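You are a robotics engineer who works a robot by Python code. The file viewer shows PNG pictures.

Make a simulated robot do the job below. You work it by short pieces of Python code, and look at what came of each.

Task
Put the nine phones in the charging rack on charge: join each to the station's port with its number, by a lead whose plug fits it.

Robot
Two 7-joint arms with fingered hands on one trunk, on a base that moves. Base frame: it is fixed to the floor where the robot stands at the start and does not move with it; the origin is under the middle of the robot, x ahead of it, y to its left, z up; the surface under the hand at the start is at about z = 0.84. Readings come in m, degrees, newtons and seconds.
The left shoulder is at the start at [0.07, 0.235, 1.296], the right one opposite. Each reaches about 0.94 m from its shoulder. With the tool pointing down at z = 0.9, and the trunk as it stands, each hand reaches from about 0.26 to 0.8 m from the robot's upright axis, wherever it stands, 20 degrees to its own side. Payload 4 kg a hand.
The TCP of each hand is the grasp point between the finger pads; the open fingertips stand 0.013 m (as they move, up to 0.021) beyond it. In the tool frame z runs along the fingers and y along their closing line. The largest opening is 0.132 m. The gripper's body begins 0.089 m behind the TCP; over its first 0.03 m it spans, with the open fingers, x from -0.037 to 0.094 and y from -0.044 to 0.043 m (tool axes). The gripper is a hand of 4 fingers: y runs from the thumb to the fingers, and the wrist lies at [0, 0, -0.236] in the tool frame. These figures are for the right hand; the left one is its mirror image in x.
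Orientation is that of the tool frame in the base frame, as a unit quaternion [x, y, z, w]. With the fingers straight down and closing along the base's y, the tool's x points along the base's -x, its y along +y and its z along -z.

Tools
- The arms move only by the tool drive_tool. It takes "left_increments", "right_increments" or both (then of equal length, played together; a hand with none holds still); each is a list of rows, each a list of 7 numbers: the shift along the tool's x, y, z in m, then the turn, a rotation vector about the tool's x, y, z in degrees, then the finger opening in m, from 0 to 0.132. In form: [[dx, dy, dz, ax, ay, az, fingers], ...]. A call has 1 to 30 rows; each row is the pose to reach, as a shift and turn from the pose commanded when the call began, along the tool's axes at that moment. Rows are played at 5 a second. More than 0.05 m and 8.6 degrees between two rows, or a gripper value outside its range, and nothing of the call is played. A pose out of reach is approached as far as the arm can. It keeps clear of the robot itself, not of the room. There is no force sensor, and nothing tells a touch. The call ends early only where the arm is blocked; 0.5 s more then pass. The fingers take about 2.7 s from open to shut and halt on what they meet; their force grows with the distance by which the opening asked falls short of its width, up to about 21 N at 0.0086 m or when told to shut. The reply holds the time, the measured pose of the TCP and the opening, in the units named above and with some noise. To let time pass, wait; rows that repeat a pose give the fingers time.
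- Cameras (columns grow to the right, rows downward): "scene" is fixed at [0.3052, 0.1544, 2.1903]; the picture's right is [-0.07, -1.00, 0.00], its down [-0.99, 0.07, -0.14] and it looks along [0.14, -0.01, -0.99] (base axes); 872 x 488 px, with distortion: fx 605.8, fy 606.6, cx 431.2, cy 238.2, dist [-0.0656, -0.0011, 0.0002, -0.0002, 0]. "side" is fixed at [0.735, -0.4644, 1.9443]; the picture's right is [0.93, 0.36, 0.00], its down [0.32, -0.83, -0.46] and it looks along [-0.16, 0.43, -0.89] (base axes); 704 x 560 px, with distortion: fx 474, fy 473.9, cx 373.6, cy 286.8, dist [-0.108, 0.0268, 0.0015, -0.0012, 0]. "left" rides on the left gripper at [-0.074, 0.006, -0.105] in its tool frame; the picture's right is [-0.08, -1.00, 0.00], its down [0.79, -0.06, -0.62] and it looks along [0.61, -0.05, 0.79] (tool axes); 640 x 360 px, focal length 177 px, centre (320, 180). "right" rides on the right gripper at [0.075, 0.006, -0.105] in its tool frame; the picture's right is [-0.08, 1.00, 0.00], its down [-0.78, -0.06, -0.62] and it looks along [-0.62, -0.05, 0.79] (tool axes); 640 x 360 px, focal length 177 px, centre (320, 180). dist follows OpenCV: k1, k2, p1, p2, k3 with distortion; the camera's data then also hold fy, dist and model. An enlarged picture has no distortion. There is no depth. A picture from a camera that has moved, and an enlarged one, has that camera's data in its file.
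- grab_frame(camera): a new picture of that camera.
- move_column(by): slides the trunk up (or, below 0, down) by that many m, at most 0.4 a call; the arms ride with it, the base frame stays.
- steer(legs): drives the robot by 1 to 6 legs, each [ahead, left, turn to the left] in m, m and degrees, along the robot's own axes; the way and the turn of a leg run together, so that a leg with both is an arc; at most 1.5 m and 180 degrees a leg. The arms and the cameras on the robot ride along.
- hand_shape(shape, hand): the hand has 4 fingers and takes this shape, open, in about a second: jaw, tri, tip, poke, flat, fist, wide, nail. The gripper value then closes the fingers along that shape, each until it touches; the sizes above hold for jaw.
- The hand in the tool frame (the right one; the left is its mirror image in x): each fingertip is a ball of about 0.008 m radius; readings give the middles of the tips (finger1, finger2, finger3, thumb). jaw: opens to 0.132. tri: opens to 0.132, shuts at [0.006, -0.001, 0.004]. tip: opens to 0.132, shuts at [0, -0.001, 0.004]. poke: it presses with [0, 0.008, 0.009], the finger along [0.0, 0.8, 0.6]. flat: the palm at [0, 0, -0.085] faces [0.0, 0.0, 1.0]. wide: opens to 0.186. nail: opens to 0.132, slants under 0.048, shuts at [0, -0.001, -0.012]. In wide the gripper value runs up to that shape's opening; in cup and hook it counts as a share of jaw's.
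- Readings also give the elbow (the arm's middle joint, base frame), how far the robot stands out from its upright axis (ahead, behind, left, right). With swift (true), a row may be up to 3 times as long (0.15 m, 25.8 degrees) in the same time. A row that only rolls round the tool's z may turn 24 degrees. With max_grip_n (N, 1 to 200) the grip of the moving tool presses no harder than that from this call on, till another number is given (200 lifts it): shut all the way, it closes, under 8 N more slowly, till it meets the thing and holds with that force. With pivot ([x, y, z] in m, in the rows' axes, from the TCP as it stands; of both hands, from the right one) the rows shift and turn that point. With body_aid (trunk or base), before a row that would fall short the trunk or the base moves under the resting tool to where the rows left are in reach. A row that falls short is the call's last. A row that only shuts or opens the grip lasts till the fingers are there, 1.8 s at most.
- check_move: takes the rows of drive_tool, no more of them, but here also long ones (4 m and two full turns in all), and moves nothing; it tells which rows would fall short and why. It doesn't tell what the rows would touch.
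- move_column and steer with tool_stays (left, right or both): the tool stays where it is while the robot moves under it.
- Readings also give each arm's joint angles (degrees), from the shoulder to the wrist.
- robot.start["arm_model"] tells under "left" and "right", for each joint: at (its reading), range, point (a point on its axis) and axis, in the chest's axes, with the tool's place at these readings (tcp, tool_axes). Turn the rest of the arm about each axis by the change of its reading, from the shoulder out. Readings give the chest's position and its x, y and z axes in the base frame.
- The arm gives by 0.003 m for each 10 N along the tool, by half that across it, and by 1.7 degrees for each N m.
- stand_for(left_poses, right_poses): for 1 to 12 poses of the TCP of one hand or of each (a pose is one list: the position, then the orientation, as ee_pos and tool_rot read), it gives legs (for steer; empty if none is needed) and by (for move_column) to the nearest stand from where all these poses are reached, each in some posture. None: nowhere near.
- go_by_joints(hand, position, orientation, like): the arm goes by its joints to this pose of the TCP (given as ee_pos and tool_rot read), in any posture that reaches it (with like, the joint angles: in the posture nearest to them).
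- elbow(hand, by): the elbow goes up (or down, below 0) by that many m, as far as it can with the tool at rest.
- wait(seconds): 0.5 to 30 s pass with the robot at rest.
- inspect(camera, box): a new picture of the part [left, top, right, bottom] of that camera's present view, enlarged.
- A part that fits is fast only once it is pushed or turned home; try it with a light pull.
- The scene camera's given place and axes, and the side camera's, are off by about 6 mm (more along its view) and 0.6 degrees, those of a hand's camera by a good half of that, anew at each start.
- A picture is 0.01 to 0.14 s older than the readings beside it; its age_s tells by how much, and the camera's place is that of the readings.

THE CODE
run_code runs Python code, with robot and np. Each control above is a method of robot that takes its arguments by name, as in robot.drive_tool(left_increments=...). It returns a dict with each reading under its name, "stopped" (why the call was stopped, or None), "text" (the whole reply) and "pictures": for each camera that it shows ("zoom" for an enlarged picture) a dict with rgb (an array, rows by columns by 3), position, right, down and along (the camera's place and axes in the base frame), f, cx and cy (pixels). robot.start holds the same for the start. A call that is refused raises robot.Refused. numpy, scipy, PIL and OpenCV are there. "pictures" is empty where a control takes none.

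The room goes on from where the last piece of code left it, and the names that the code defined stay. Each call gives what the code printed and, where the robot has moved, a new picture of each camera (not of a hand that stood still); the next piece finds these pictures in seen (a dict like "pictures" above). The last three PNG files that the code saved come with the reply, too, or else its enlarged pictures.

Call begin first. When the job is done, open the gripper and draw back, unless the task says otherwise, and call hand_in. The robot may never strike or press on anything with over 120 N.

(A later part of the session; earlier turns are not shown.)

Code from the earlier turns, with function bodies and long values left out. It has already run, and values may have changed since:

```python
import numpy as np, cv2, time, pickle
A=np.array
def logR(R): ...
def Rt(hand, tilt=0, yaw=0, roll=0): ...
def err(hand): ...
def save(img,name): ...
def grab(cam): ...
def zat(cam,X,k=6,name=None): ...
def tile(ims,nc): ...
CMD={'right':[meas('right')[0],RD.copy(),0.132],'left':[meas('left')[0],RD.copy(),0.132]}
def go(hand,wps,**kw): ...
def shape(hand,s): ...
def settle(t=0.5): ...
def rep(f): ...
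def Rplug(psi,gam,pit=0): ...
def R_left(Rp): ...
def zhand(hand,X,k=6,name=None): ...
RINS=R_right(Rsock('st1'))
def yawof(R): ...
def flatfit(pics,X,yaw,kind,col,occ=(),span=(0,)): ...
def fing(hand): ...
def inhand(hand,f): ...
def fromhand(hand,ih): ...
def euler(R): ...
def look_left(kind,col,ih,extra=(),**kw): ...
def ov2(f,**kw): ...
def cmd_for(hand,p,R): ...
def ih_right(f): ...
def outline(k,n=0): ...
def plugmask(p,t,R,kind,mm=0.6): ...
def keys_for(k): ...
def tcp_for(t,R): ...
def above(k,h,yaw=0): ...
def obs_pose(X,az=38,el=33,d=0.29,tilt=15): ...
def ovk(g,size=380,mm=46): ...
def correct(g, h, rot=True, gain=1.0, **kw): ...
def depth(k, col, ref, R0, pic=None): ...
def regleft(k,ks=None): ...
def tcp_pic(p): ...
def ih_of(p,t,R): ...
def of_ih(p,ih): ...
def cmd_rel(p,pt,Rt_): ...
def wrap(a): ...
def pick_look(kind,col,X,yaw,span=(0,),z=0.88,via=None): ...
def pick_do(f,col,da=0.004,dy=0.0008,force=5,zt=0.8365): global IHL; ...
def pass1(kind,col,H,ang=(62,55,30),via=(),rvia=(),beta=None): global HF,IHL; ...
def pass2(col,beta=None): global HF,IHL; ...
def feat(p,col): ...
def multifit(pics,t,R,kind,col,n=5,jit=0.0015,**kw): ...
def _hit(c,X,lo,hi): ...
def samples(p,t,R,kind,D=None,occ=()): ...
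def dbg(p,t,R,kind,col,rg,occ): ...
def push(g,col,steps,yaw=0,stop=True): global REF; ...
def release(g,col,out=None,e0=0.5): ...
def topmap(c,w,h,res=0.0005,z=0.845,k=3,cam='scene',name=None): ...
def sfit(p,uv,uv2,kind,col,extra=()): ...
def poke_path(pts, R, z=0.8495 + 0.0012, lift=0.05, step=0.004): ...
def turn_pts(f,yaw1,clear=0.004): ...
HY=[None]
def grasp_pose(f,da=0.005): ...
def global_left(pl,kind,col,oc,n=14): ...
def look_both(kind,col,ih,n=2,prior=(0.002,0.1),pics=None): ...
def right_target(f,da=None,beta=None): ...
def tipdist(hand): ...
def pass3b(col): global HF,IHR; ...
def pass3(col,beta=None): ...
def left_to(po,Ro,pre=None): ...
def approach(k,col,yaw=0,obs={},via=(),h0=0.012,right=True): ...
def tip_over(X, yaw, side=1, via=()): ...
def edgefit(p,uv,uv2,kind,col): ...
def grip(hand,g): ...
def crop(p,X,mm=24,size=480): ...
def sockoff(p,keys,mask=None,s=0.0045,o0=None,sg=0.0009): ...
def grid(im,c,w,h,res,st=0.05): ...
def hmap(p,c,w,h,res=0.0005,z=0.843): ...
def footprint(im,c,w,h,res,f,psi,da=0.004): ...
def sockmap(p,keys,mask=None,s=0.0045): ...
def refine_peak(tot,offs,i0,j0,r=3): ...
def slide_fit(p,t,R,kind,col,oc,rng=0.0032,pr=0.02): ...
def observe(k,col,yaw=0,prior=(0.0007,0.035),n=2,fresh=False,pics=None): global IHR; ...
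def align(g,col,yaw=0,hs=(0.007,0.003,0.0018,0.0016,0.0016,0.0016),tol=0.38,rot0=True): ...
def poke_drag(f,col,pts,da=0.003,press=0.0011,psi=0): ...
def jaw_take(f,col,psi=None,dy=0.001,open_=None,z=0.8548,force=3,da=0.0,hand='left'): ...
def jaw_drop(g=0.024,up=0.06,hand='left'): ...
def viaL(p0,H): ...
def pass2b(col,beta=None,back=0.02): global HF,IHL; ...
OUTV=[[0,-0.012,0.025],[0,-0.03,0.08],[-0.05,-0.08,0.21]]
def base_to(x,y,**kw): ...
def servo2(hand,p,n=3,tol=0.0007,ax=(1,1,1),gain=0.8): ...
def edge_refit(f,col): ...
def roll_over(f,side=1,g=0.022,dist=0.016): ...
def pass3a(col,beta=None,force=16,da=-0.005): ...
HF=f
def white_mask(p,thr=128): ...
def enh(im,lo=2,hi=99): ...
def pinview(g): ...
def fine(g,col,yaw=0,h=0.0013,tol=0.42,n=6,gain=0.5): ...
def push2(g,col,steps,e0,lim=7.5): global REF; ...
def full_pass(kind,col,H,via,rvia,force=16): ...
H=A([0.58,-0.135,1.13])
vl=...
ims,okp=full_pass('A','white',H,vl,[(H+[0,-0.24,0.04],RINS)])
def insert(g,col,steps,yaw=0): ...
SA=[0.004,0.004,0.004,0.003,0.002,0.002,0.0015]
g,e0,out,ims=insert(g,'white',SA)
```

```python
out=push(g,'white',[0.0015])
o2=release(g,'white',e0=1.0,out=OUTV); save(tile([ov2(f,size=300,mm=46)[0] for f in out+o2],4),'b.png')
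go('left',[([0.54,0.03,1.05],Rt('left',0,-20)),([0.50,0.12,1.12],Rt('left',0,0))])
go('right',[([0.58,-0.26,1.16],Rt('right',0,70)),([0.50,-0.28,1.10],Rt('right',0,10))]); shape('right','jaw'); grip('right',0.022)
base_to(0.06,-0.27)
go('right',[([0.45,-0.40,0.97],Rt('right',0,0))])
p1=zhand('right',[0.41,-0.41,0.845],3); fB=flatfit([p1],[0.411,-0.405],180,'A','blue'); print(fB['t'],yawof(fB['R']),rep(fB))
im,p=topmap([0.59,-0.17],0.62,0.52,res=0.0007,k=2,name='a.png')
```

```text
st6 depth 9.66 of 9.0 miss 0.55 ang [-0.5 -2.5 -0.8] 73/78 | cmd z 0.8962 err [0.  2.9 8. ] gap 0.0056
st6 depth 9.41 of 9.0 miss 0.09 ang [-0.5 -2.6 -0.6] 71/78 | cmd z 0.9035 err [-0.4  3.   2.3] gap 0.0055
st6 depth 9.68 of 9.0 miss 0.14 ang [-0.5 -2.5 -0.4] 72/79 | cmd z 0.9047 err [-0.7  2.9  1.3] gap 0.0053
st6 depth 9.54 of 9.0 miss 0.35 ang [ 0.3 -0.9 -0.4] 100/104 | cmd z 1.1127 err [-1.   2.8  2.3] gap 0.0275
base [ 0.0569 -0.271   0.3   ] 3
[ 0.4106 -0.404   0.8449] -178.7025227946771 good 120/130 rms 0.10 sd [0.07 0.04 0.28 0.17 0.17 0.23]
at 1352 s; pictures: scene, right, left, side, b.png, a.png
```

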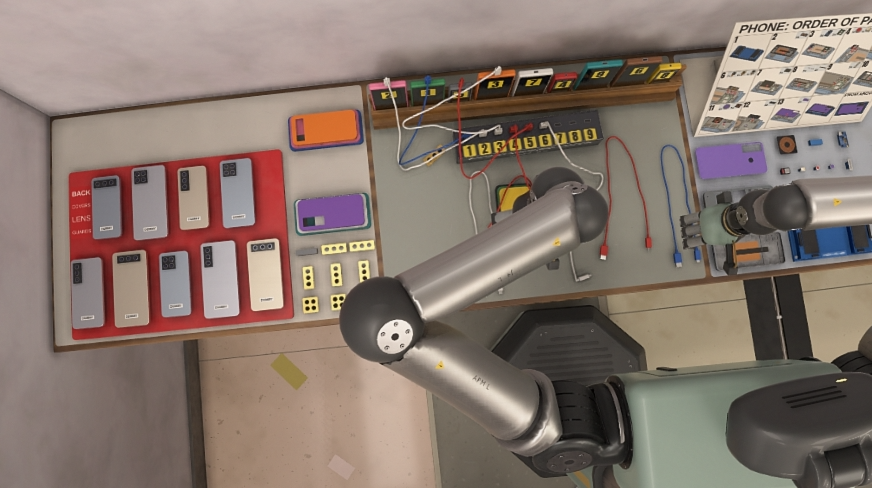

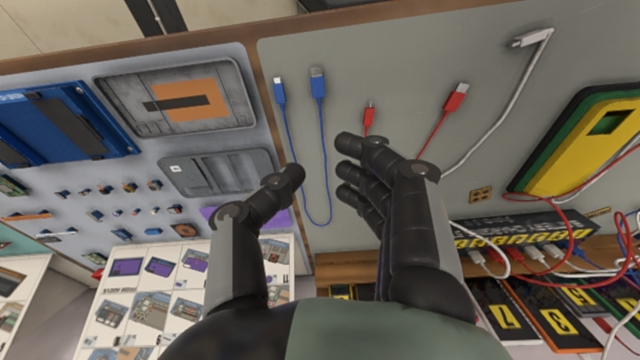

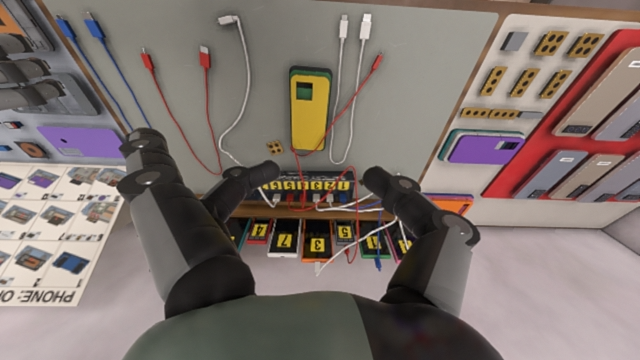

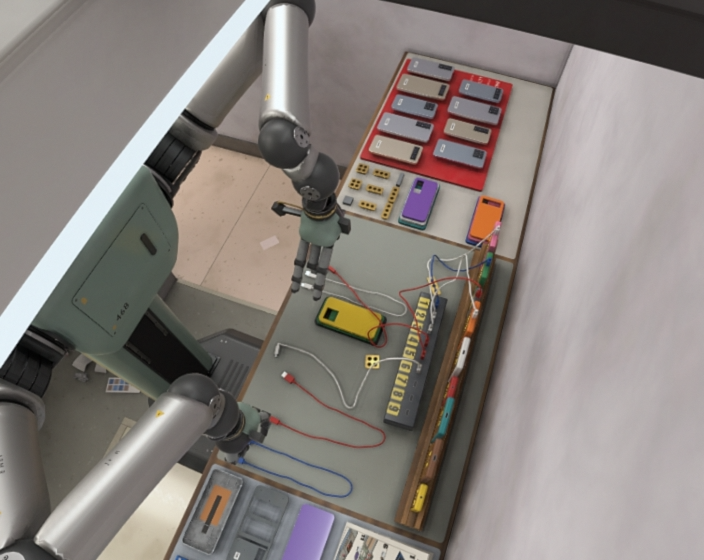

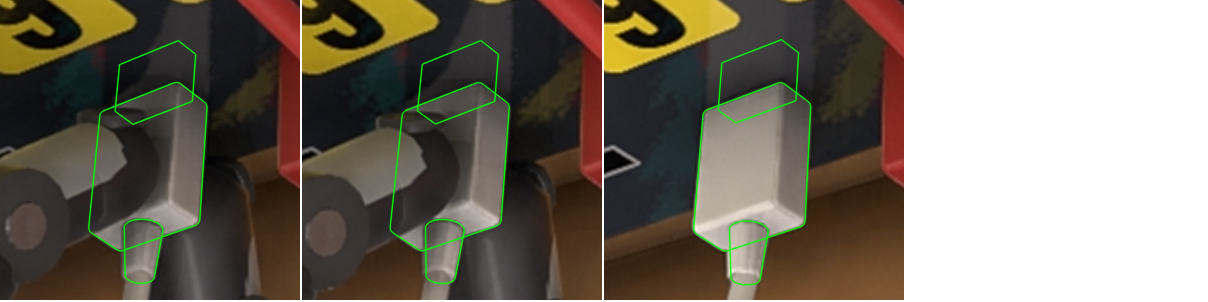

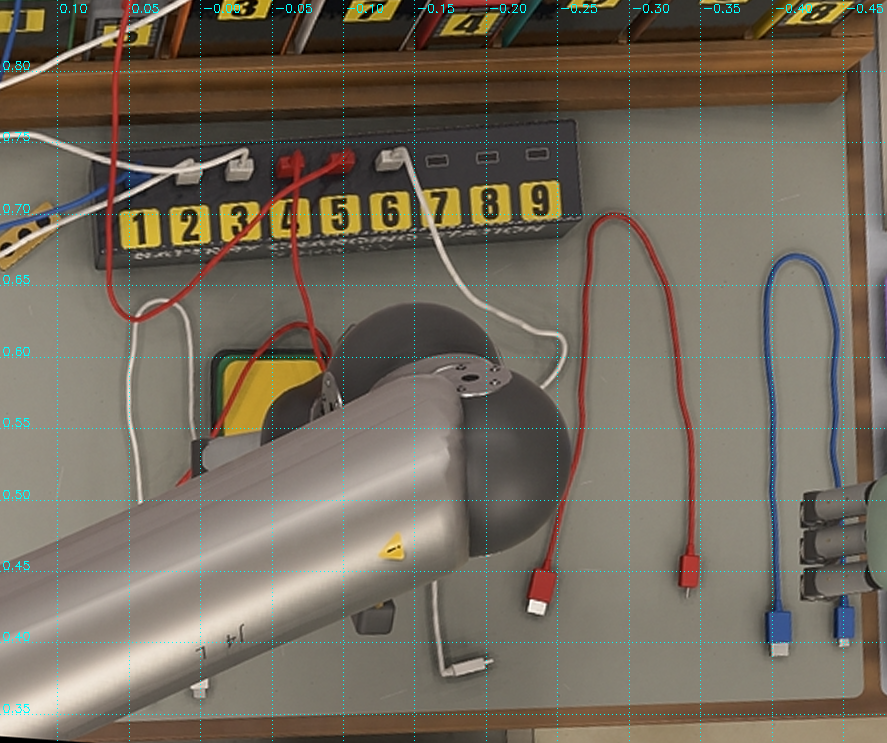

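```python
f2=jaw_take(fB,'blue',hand='right',da=0.0,dy=0.0015,open_=0.021)
go('right',[([0.39,-0.385,0.855],Rt('right',0,-5)),([0.378,-0.325,0.855],Rt('right',0,-14))],step=0.006)
jaw_drop(0.026,0.05,hand='right'); go('right',[([0.43,-0.36,0.97],Rt('right',0,0))])
pf=grab('right'); save(hmap(pf,[0.44,-0.35],0.32,0.22,res=0.0005),'a.png')
go('right',[([0.50,-0.44,1.08],Rt('right',0,50)),([0.58,-0.53,1.20],RINS)]); shape('right','tip'); grip('right',0.024)
```

```text
[ 0.413  -0.4035  0.8433] -178.81907612560775 good 98/124 rms 0.10 sd [0.15 0.03 0.25 0.17 0.17 0.16]
pos [0.4128, -0.4029, 0.8544] f2 [0.0001, 0.0178, 0.0065] th [-0.0002, -0.0214, 0.0044] gap 0.0204 [-2.5 -4.3 -0.4]
[[0.023, 0.0088, 0.0062], [-0.0003, 0.013, 0.0062], [-0.0233, 0.0072, 0.0047], [0.0005, -0.0169, 0.0036]]
at 1375 s; pictures: scene, right, side, a.png
```

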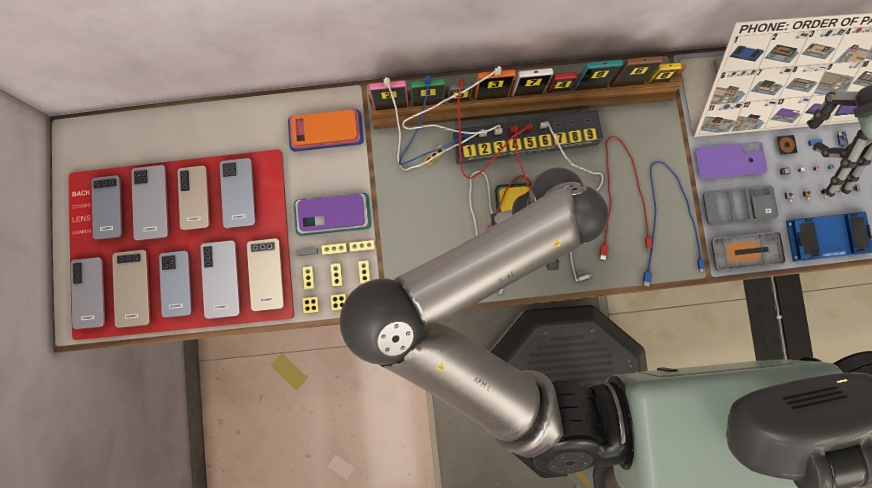

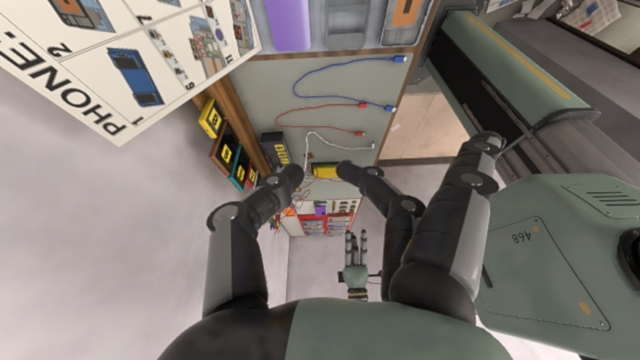

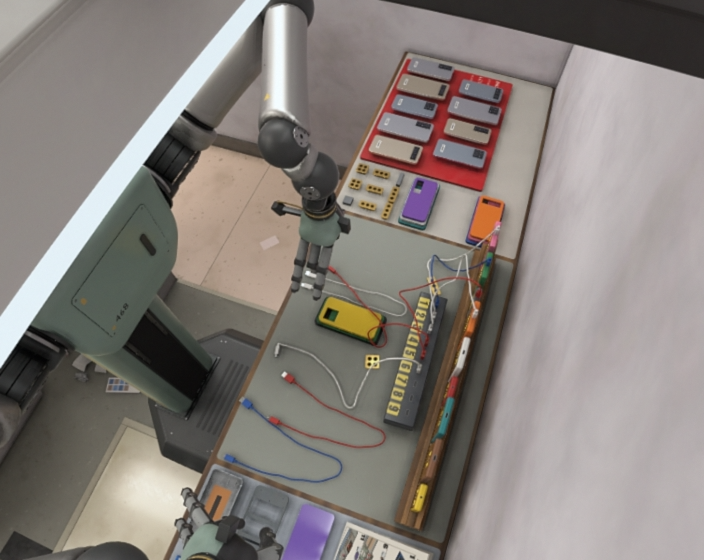

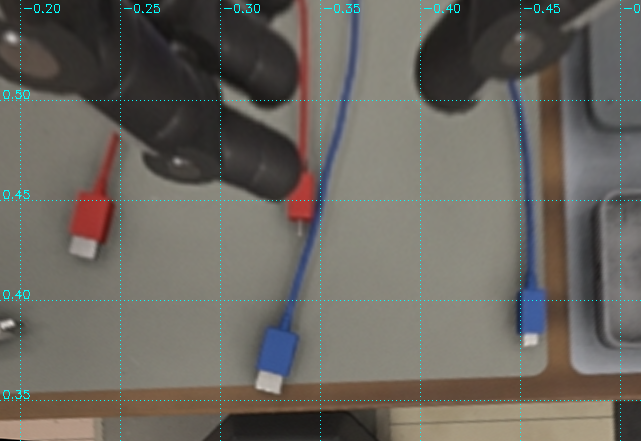

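```python
grip('left',0.026); HY[0]=-11
go('left',[([0.46,-0.22,1.05],Rt('left',0,-5))])
f=pick_look('A','blue',[0.374,-0.328],163,span=(0,-6,6))
ims=pick_do(f,'blue',zt=0.836); save(tile(ims,2),'a.png'); HY[0]=None
```

```text
plug [ 0.375  -0.3296  0.8438] 164.7 good 104/124 rms 0.08 sd [0.14 0.04 0.23 0.17 0.17 0.17]
fine [0.4585 0.6983] good 117/121 rms 0.10 sd [0.12 0.04 0.19 0.17 0.16 0.15] zerr -0.4
pos [0.3692, -0.3301, 0.8374] f2 [0.0005, 0.0216, -0.0115] th [-0.0001, -0.0223, -0.0125] gap 0.0265
pos [0.3702, -0.3307, 0.8523] f2 [-0.0006, 0.0122, -0.0105] th [-0.0005, -0.0182, -0.0131] gap 0.0116
in hand [ 4.4801 -2.1891 -6.1513] [ 2.2 -0.3 -4.4] good 92/96 rms 0.08 sd [0.4  0.06 0.52 0.81 0.75 0.25]
at 1389 s; pictures: scene, left, side, a.png
```

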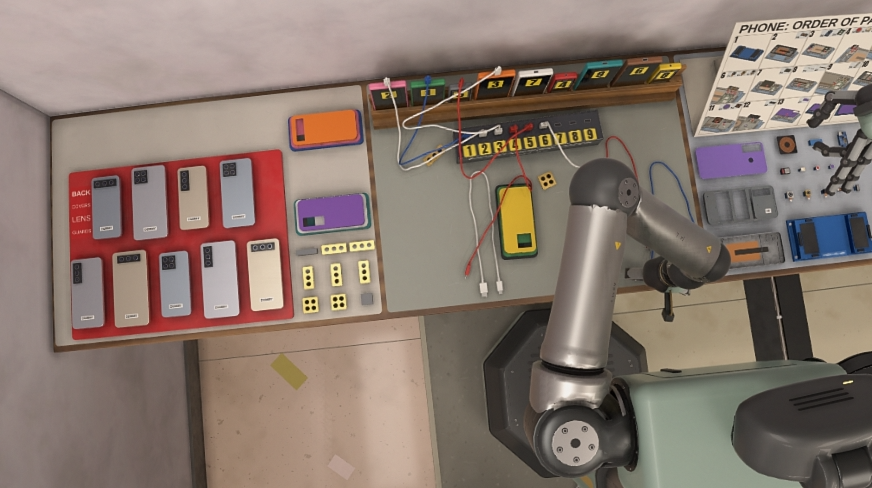

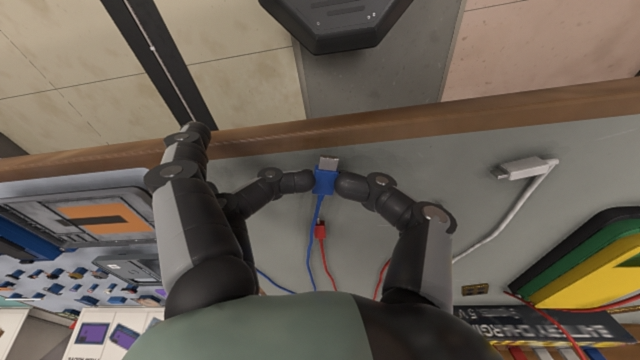

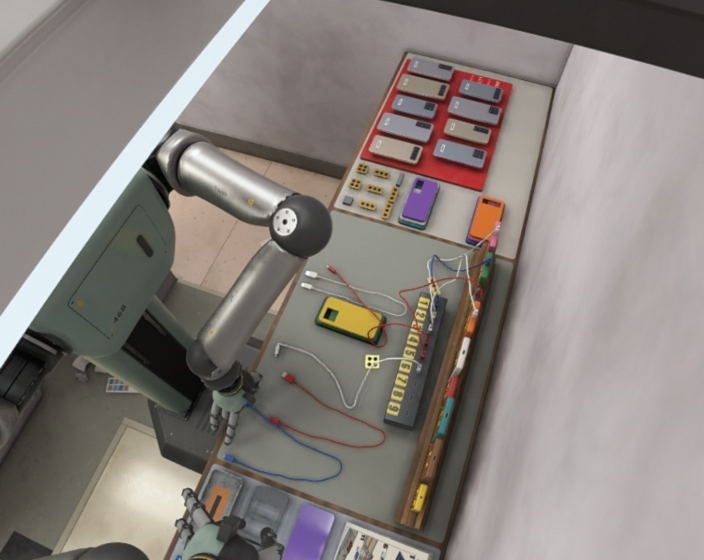

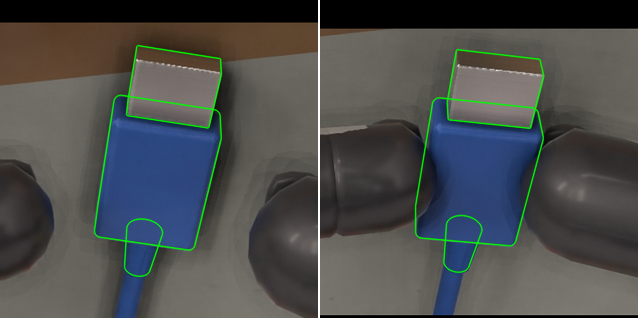

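```python
H=A([0.575,-0.19,1.13])
vl=[([0.39,-0.28,0.96],Rt('left',0,-22)),([0.49,-0.21,1.07],Rt('left',0,-70)),(H+[-0.02,0.01,-0.015],R_left(Rplug(70,30,15)))]
ims,okp=full_pass('A','blue',H,vl,[(H+[0,-0.24,0.04],RINS)]); save(tile(ims,2),'a.png'); print(okp)
```

```text
pos [0.5738, -0.196, 1.1283] f2 [0.0001, 0.0109, -0.0111] th [0.0006, -0.0163, -0.0122] gap 0.009
good 121/148 rms 0.07 sd [0.56 0.61 0.64 0.41 0.23 0.34] [ 2.0697 -2.6143 -2.3367] [ 13.7 -14.5  -3.1] [ 0.4455 -0.2029 -0.7772]
good 148/181 rms 0.07 sd [0.57 0.62 0.6  0.3  0.16 0.32] [ 1.2951 -2.3572 -3.7731] [ 14.6 -14.2  -3.7] [ 0.6208 -0.7265 -2.0846]
to go [-0.6199  0.8124 22.4696] [0.1112 0.8378 0.8266]
left over [-0.0306 -0.0766  0.5469]
pos [0.5729, -0.2026, 1.1357] f2 [-0.0002, 0.0098, 0.0051] th [0.0007, -0.0111, 0.0032] gap 0.0029
pos [0.5749, -0.202, 1.1366] f2 [-0.0002, 0.0098, 0.0051] th [0.0007, -0.0111, 0.0032] gap 0.0026
right holds good 141/188 rms 0.08 sd [0.71 0.84 0.73 0.49 0.22 0.24] [ 1.9816 -0.2942  6.6857] [ 2.5 -2.4 -1.2]
True
at 1409 s; pictures: scene, right, left, side, a.png
```

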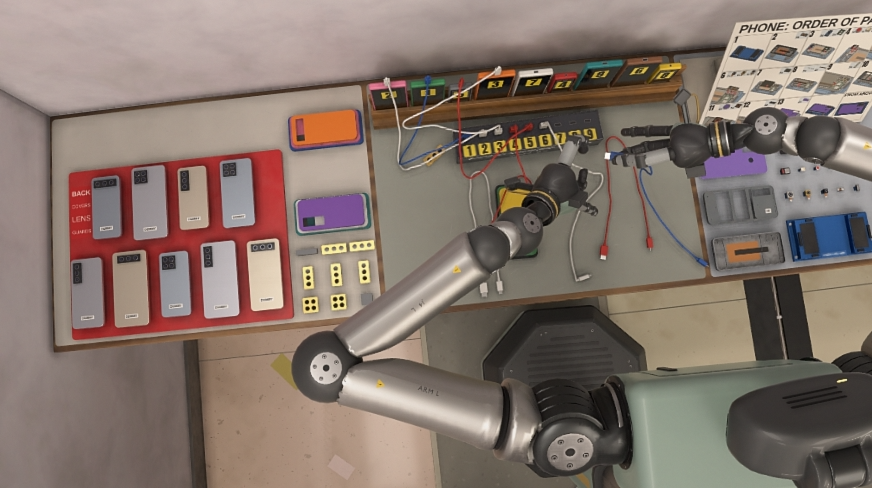

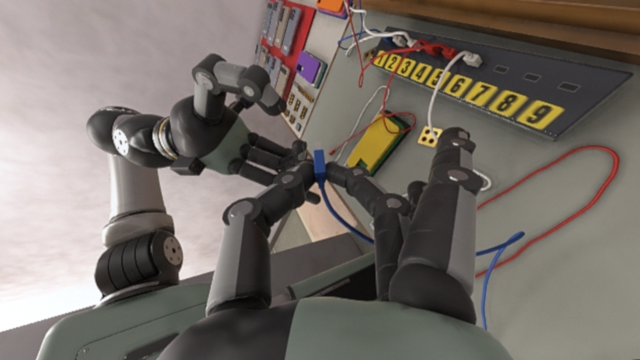

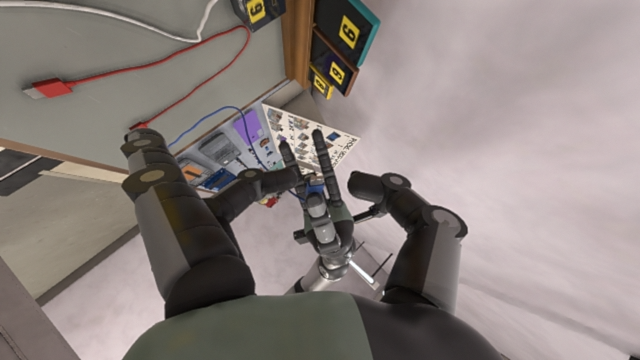

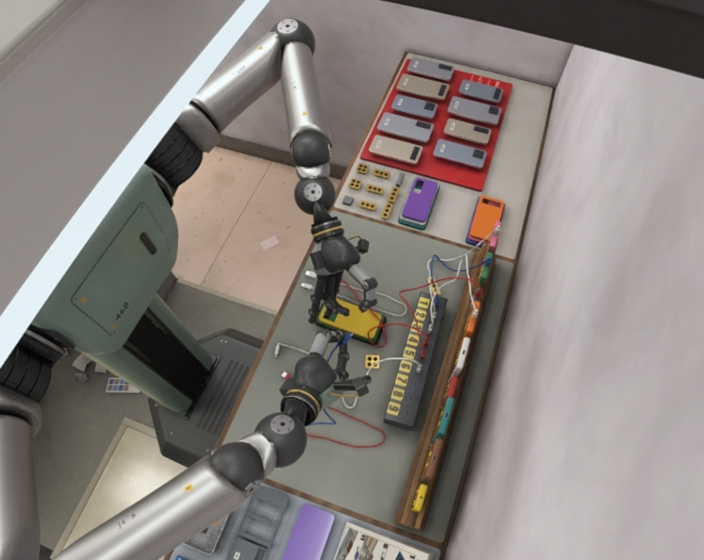

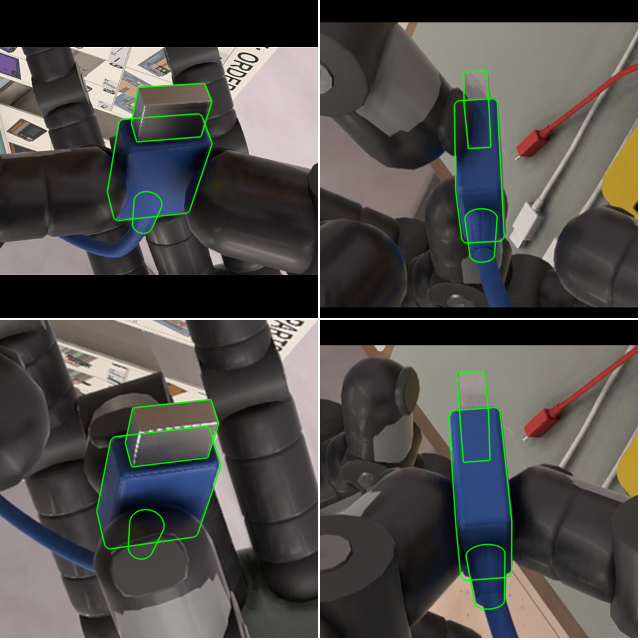

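```python
go('left',[(CMD['left'][0]+[-0.02,0.03,0.0],None,0.06)])
base_to(0.08,-0.15,tool_stays='right')
g=approach('st7','blue',obs=dict(az=36,el=28,d=0.30,tilt=20)); ims=ovk(g,size=318)
save(tile(ims,2),'a.png')
```

```text
base [ 0.0837 -0.1491 -0.1   ] 0
pos [0.7243, -0.1541, 0.9465] f2 [-0.0002, 0.0098, 0.0051] th [0.0001, -0.0118, 0.0029] gap 0.0026
st7 h 13.68 w 1.85 n 2.66 | ang [-4.3 -1.9 -1.1] | 141/213 ray 0.12 sock [0.79 0.8 ] off [-0.9  0. ] [-1.1 -0.1] | ih [2.2 0.4 6.7] [-1.7 -4.1 -2.6] | err [1.2 2.9 2.3]
at 1431 s; pictures: scene, right, left, side, a.png
```

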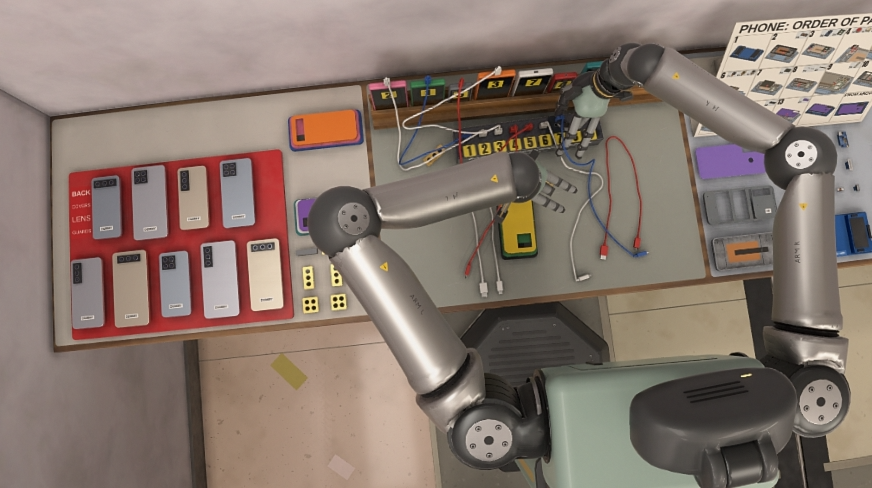

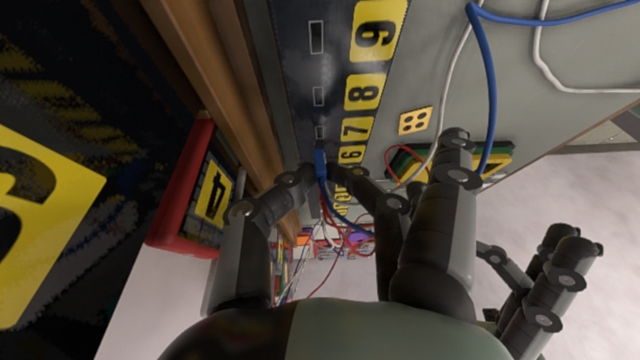

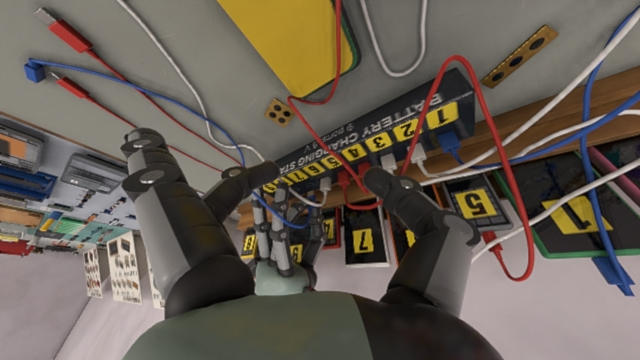

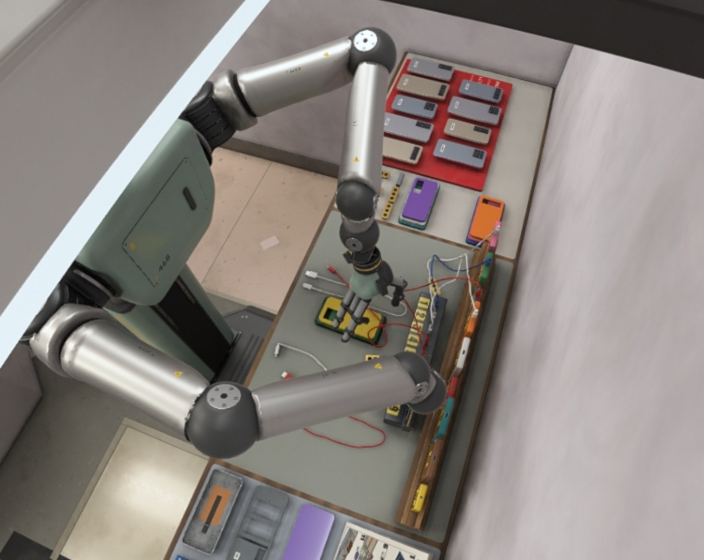

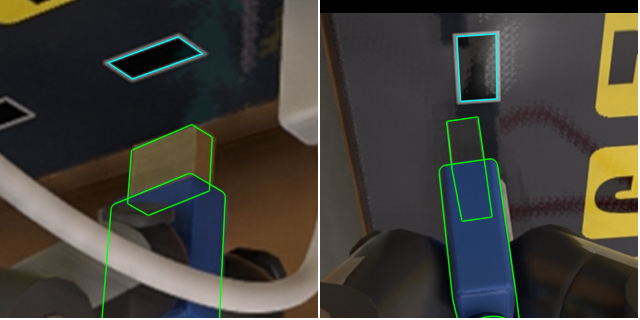

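```python
correct(g,0.008,step=0.004); settle(); g=observe('st7','blue',prior=(0.002,0.1),n=5)
g,e0,out,ims=insert(g,'blue',SA); save(tile(ims,4),'a.png')
```

```text
st7 h 8.12 w 0.38 n 0.14 | ang [3.6 0.9 0.7] | 173/226 ray 0.07 sock [0.78 0.55] off [-0.8  0.1] [-0.7  0.8] | ih [2.1 0.  7. ] [ 3.1 -3.7 -1.7] | err [1.6 3.  3. ]
st7 h 6.96 w -0.38 n 0.26 | ang [ 0.8 -0.5 -0.4] | 140/209 ray 0.05 sock [0.76 0.47] off [-0.7  0.1] [-1.5  1. ] | ih [2.1 0.1 7. ] [ 2.8 -3.7 -1.7] | err [0.3 3.9 2. ]
st7 h 2.96 w -0.76 n -0.30 | ang [ 0.8 -0.4 -0.9] | 144/213 ray 0.07 sock [0.55 0.41] off [-0.7  0.1] [-1.1  0.9] | ih [2.  0.  7.1] [ 3.2 -3.7 -2.2] | err [0.6 2.9 1.5]
st7 h 1.34 w 0.76 n -0.11 | ang [ 2.4 -0.5 -0.8] | 169/219 ray 0.05 sock [0.46 0.35] off [-0.7  0.1] [-1.8  1.2] | ih [2.  0.  7.1] [ 3.5 -3.8 -2.3] | err [-0.3  1.8  1.4]
st7 h 2.02 w -0.02 n 0.67 | ang [ 1.3 -0.4 -1. ] | 165/218 ray 0.12 sock [0.51 0.36] off [-0.6  0. ] [-1.4  1.7] | ih [1.9 0.  7.2] [ 3.5 -3.7 -2.4] | err [-0.3  2.1  2.6]
st7 h 1.46 w 0.80 n -0.48 | ang [ 0.3 -0.4 -0.5] | 174/223 ray 0.08 sock [0.48 0.4 ] off [-0.7 -0. ] [-1.2  0.5] | ih [1.9 0.  7.2] [ 3.2 -3.7 -2.4] | err [2.3 3.4 1.9]
st7 h 1.28 w -0.35 n -0.36 | ang [ 1.2 -0.4 -0.9] | 167/219 ray 0.09 sock [0.46 0.35] off [-0.7 -0. ] [-2.1  1.5] | ih [1.9 0.  7.3] [ 3.4 -3.7 -2.5] | err [0.4 2.8 2.3]
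st7 h 1.72 w 0.11 n 0.69 | ang [ 1.5 -0.6 -0.5] | 176/224 ray 0.05 sock [0.5  0.35] off [-0.7  0. ] [-1.   2.2] | ih [1.8 0.  7.4] [ 3.1 -3.7 -2.3] | err [0.6 3.2 2.9]
st7 h 1.29 w -0.60 n -0.61 | ang [ 2.2 -0.4 -0.9] | 168/220 ray 0.11 sock [0.47 0.36] off [-0.7 -0.1] [-1.4  0. ] | ih [1.8 0.  7.4] [ 3.5 -3.7 -2.5] | err [1.2 2.2 1.9]
st7 h 1.69 w 0.14 n -0.01 | ang [ 2.5 -0.2 -0.6] | 159/212 ray 0.03 sock [0.49 0.33] off [-0.7  0.1] [-0.4  0.7] | ih [1.8 0.  7.4] [ 3.7 -3.7 -2.5] | err [0.8 3.2 1.2]
aligned True 1.2
st7 depth -0.28 of 9.0 miss 0.54 ang [-0.1 -0.8 -0.7] 49/71 | cmd z 0.9111 err [0.5 3.6 3.2] gap 0.0027
st7 depth 2.70 of 9.0 miss 0.10 ang [ 0.1  0.4 -0.6] 48/77 | cmd z 0.9071 err [0.2 1.  4.5] gap 0.0033
st7 depth 4.98 of 9.0 miss 0.26 ang [ 0.8  1.2 -2.6] 47/73 | cmd z 0.9031 err [1.  3.6 6.3] gap 0.0035
st7 depth 5.67 of 9.0 miss 0.10 ang [ 0.8  1.  -3. ] 43/71 | cmd z 0.9001 err [1.9 3.8 6.9] gap 0.0038
st7 depth 8.39 of 9.0 miss 0.10 ang [-1.5 -1.8 -3.5] 45/73 | cmd z 0.8981 err [1.3 3.3 7.6] gap 0.0041
st7 depth 9.16 of 9.0 miss 0.14 ang [ 0.  -1.7 -3.5] 41/71 | cmd z 0.8961 err [1.1 3.4 9.2] gap 0.0037
seated
at 1446 s; pictures: scene, right, side, a.png
```

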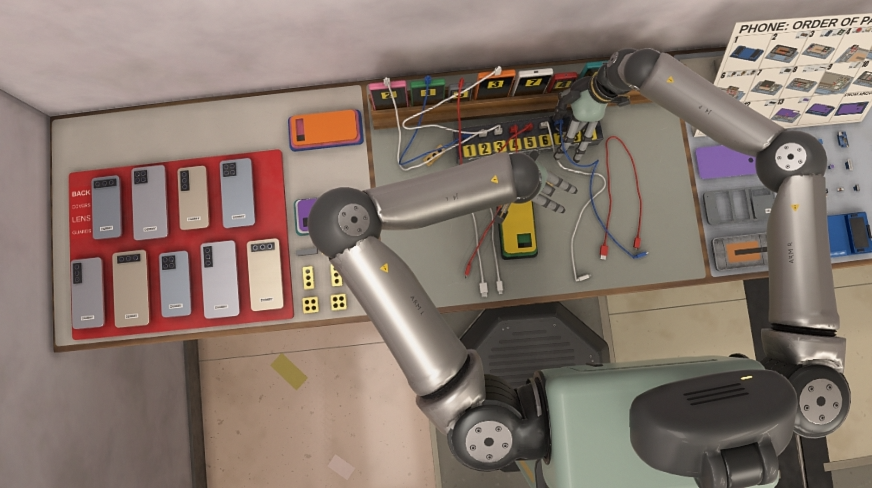

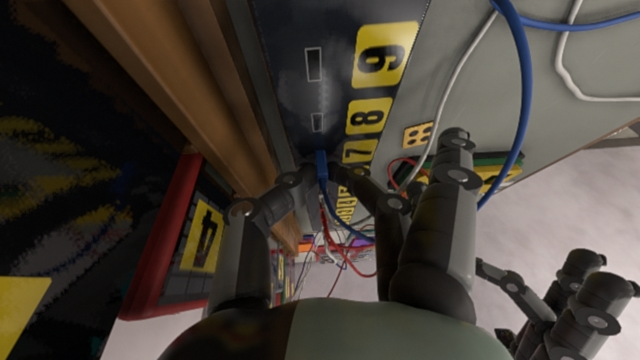

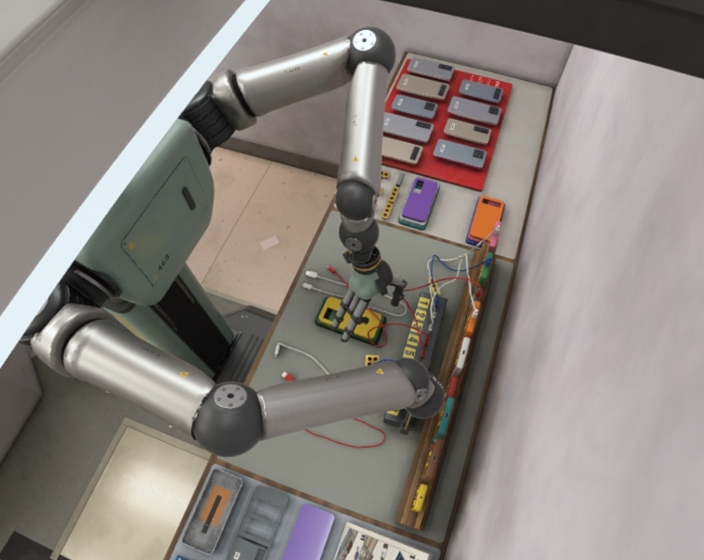

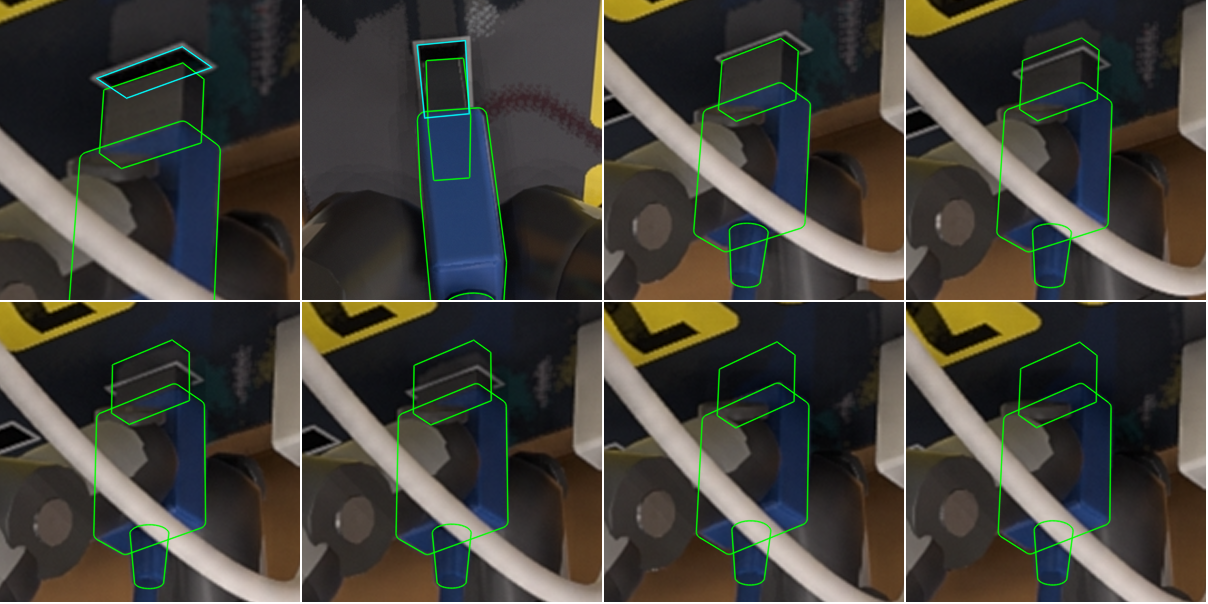

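```python
o2=release(g,'blue',e0=1.8,out=OUTV); save(tile([ov2(f,size=300,mm=46)[0] for f in o2],4),'b.png')
go('right',[([0.62,-0.44,1.20],RINS)])
go('left',[([0.54,0.0,1.05],Rt('left',0,-20)),([0.50,0.12,1.12],Rt('left',0,0))])
im,p=topmap([0.59,-0.17],0.62,0.52,res=0.0007,k=2,name='a.png')
```

```text
st7 depth 9.18 of 9.0 miss 0.02 ang [ 0.2 -3.6 -1.2] 47/72 | cmd z 0.9038 err [1.1 2.  1.2] gap 0.004
st7 depth 9.61 of 9.0 miss 0.27 ang [-0.8 -1.6  1.2] 47/73 | cmd z 0.9050 err [ 0.6  3.1 -0.1] gap 0.004
st7 depth 9.42 of 9.0 miss 0.54 ang [-0.  -2.  -0.5] 88/105 | cmd z 1.1130 err [-0.2  2.5  0.3] gap 0.0285
at 1462 s; pictures: scene, right, left, side, b.png, a.png
```

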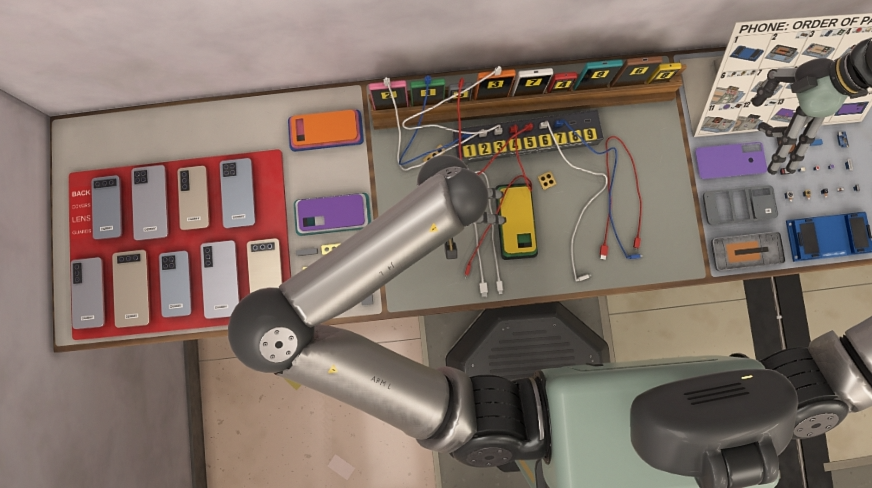

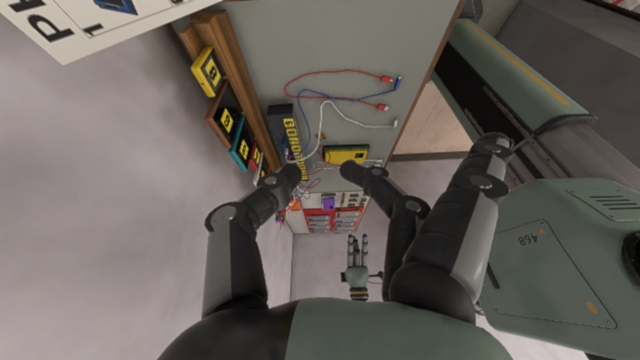

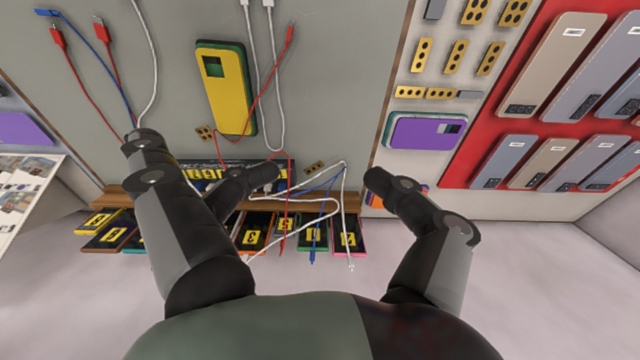

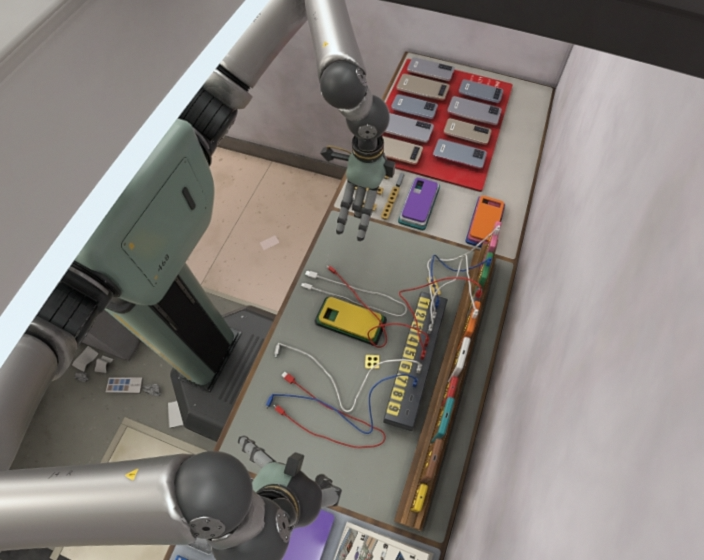

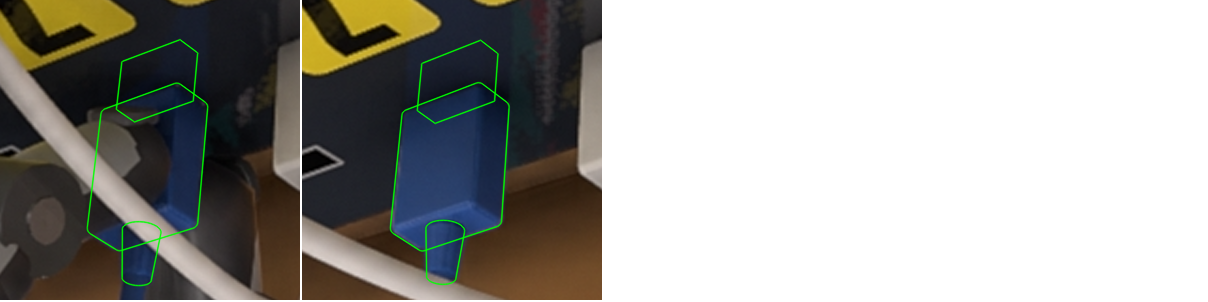

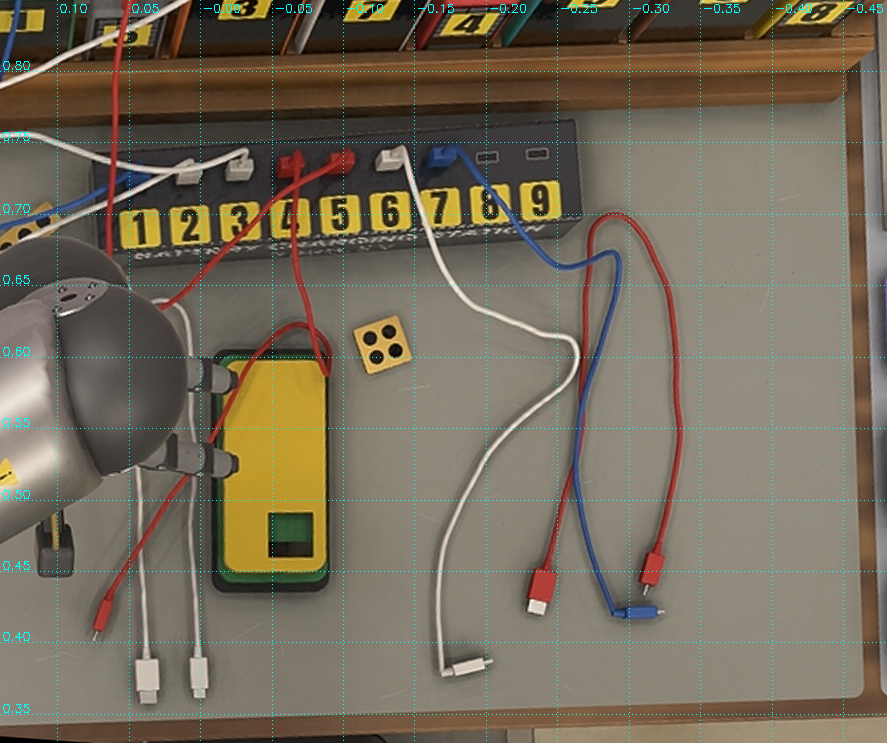

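```python
import inspect as pyinspect
im,p=topmap((0.54,-0.24),0.44,0.42,res=0.0005,k=2.6,name='a.png')
im2,p2=topmap((0.54,0.02),0.44,0.42,res=0.0005,k=2.6,name='b.png')
save(grab('side')['rgb'],'c.png')
```

```text
at 1462 s; pictures: a.png, b.png, c.png
```

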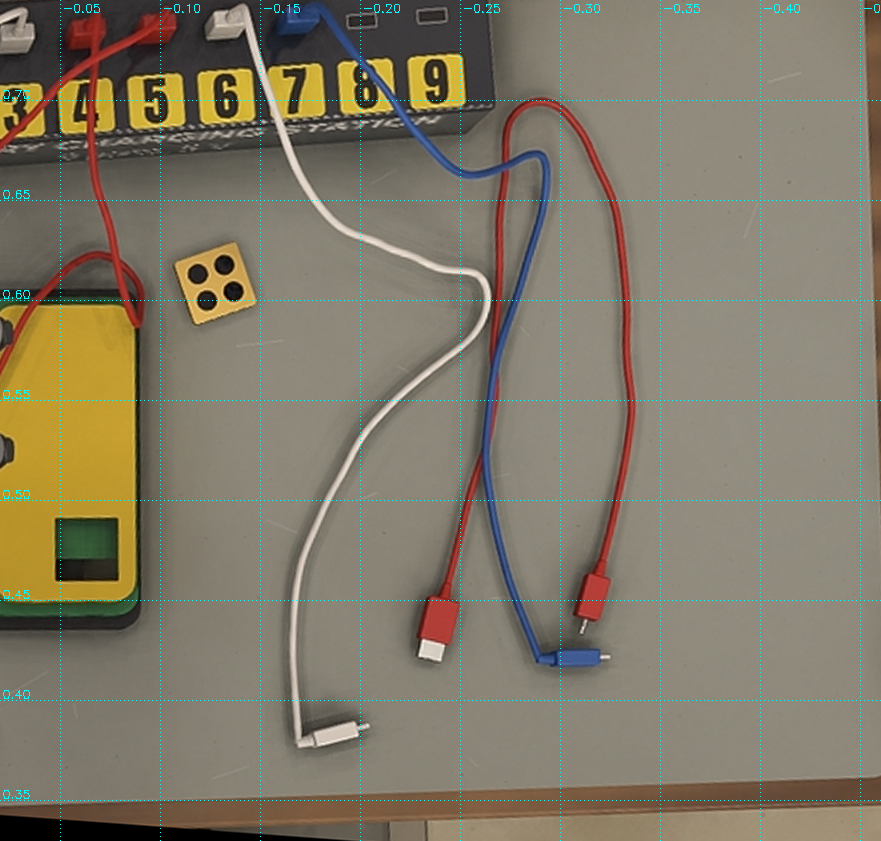

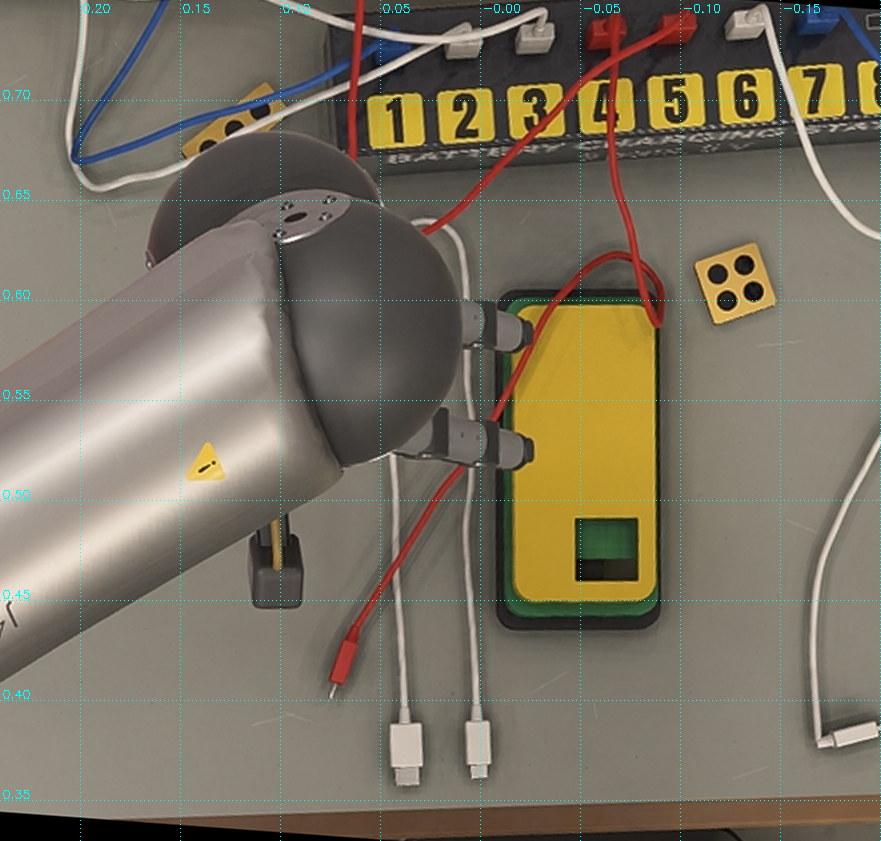

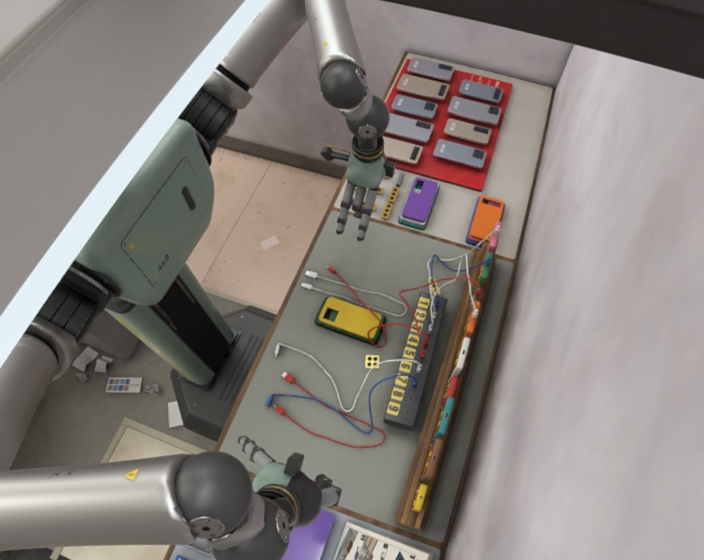

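```python
s=open('lib13.py').read(); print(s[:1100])
s=open('lib33.py').read(); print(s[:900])
p=zat('side',[0.421,-0.308,0.846],6); q=zat('scene',[0.421,-0.308,0.846],6)
p2=zat('side',[0.383,-0.187,0.846],6); q2=zat('scene',[0.383,-0.187,0.846],6)
save(tile([crop(p,[0.421,-0.305,0.846],70,450),crop(q,[0.421,-0.305,0.846],70,450),crop(p2,[0.383,-0.185,0.846],70,450),crop(q2,[0.383,-0.185,0.846],70,450)],2),'a.png')
```

```text
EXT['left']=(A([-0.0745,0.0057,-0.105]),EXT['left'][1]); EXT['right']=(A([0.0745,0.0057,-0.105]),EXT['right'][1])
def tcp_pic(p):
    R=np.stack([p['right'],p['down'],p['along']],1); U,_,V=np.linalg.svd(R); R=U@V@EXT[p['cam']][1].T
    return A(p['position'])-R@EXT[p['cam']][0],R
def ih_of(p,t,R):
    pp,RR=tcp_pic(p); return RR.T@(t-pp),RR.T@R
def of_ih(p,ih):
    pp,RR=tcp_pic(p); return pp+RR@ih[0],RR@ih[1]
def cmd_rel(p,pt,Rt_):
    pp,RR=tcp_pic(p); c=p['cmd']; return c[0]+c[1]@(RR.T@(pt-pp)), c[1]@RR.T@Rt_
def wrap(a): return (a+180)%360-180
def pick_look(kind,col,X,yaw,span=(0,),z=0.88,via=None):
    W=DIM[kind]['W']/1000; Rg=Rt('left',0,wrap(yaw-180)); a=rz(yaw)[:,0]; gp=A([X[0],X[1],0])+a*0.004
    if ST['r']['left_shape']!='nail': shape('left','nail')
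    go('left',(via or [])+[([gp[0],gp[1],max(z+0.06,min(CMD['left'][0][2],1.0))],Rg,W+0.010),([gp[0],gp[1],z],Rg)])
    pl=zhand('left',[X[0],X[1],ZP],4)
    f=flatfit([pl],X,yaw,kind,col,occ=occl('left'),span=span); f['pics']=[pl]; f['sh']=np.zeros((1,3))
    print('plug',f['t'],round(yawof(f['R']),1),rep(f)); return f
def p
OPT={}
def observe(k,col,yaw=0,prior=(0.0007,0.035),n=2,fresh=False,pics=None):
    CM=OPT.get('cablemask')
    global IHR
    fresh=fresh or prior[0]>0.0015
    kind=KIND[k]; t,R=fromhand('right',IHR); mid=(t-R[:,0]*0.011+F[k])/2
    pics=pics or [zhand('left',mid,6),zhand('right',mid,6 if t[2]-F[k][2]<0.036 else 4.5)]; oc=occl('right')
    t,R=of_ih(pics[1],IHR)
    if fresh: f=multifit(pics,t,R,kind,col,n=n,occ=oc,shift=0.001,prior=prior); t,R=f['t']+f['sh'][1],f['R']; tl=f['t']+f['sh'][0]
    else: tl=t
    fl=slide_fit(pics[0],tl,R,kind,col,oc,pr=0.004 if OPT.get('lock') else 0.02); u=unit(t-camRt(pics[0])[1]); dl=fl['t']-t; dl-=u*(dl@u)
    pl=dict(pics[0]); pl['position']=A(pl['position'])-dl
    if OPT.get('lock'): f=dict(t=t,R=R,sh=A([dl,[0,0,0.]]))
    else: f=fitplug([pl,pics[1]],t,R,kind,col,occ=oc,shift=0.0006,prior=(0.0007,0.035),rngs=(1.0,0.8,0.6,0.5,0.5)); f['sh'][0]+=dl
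at 1462 s; pictures: a.png
```

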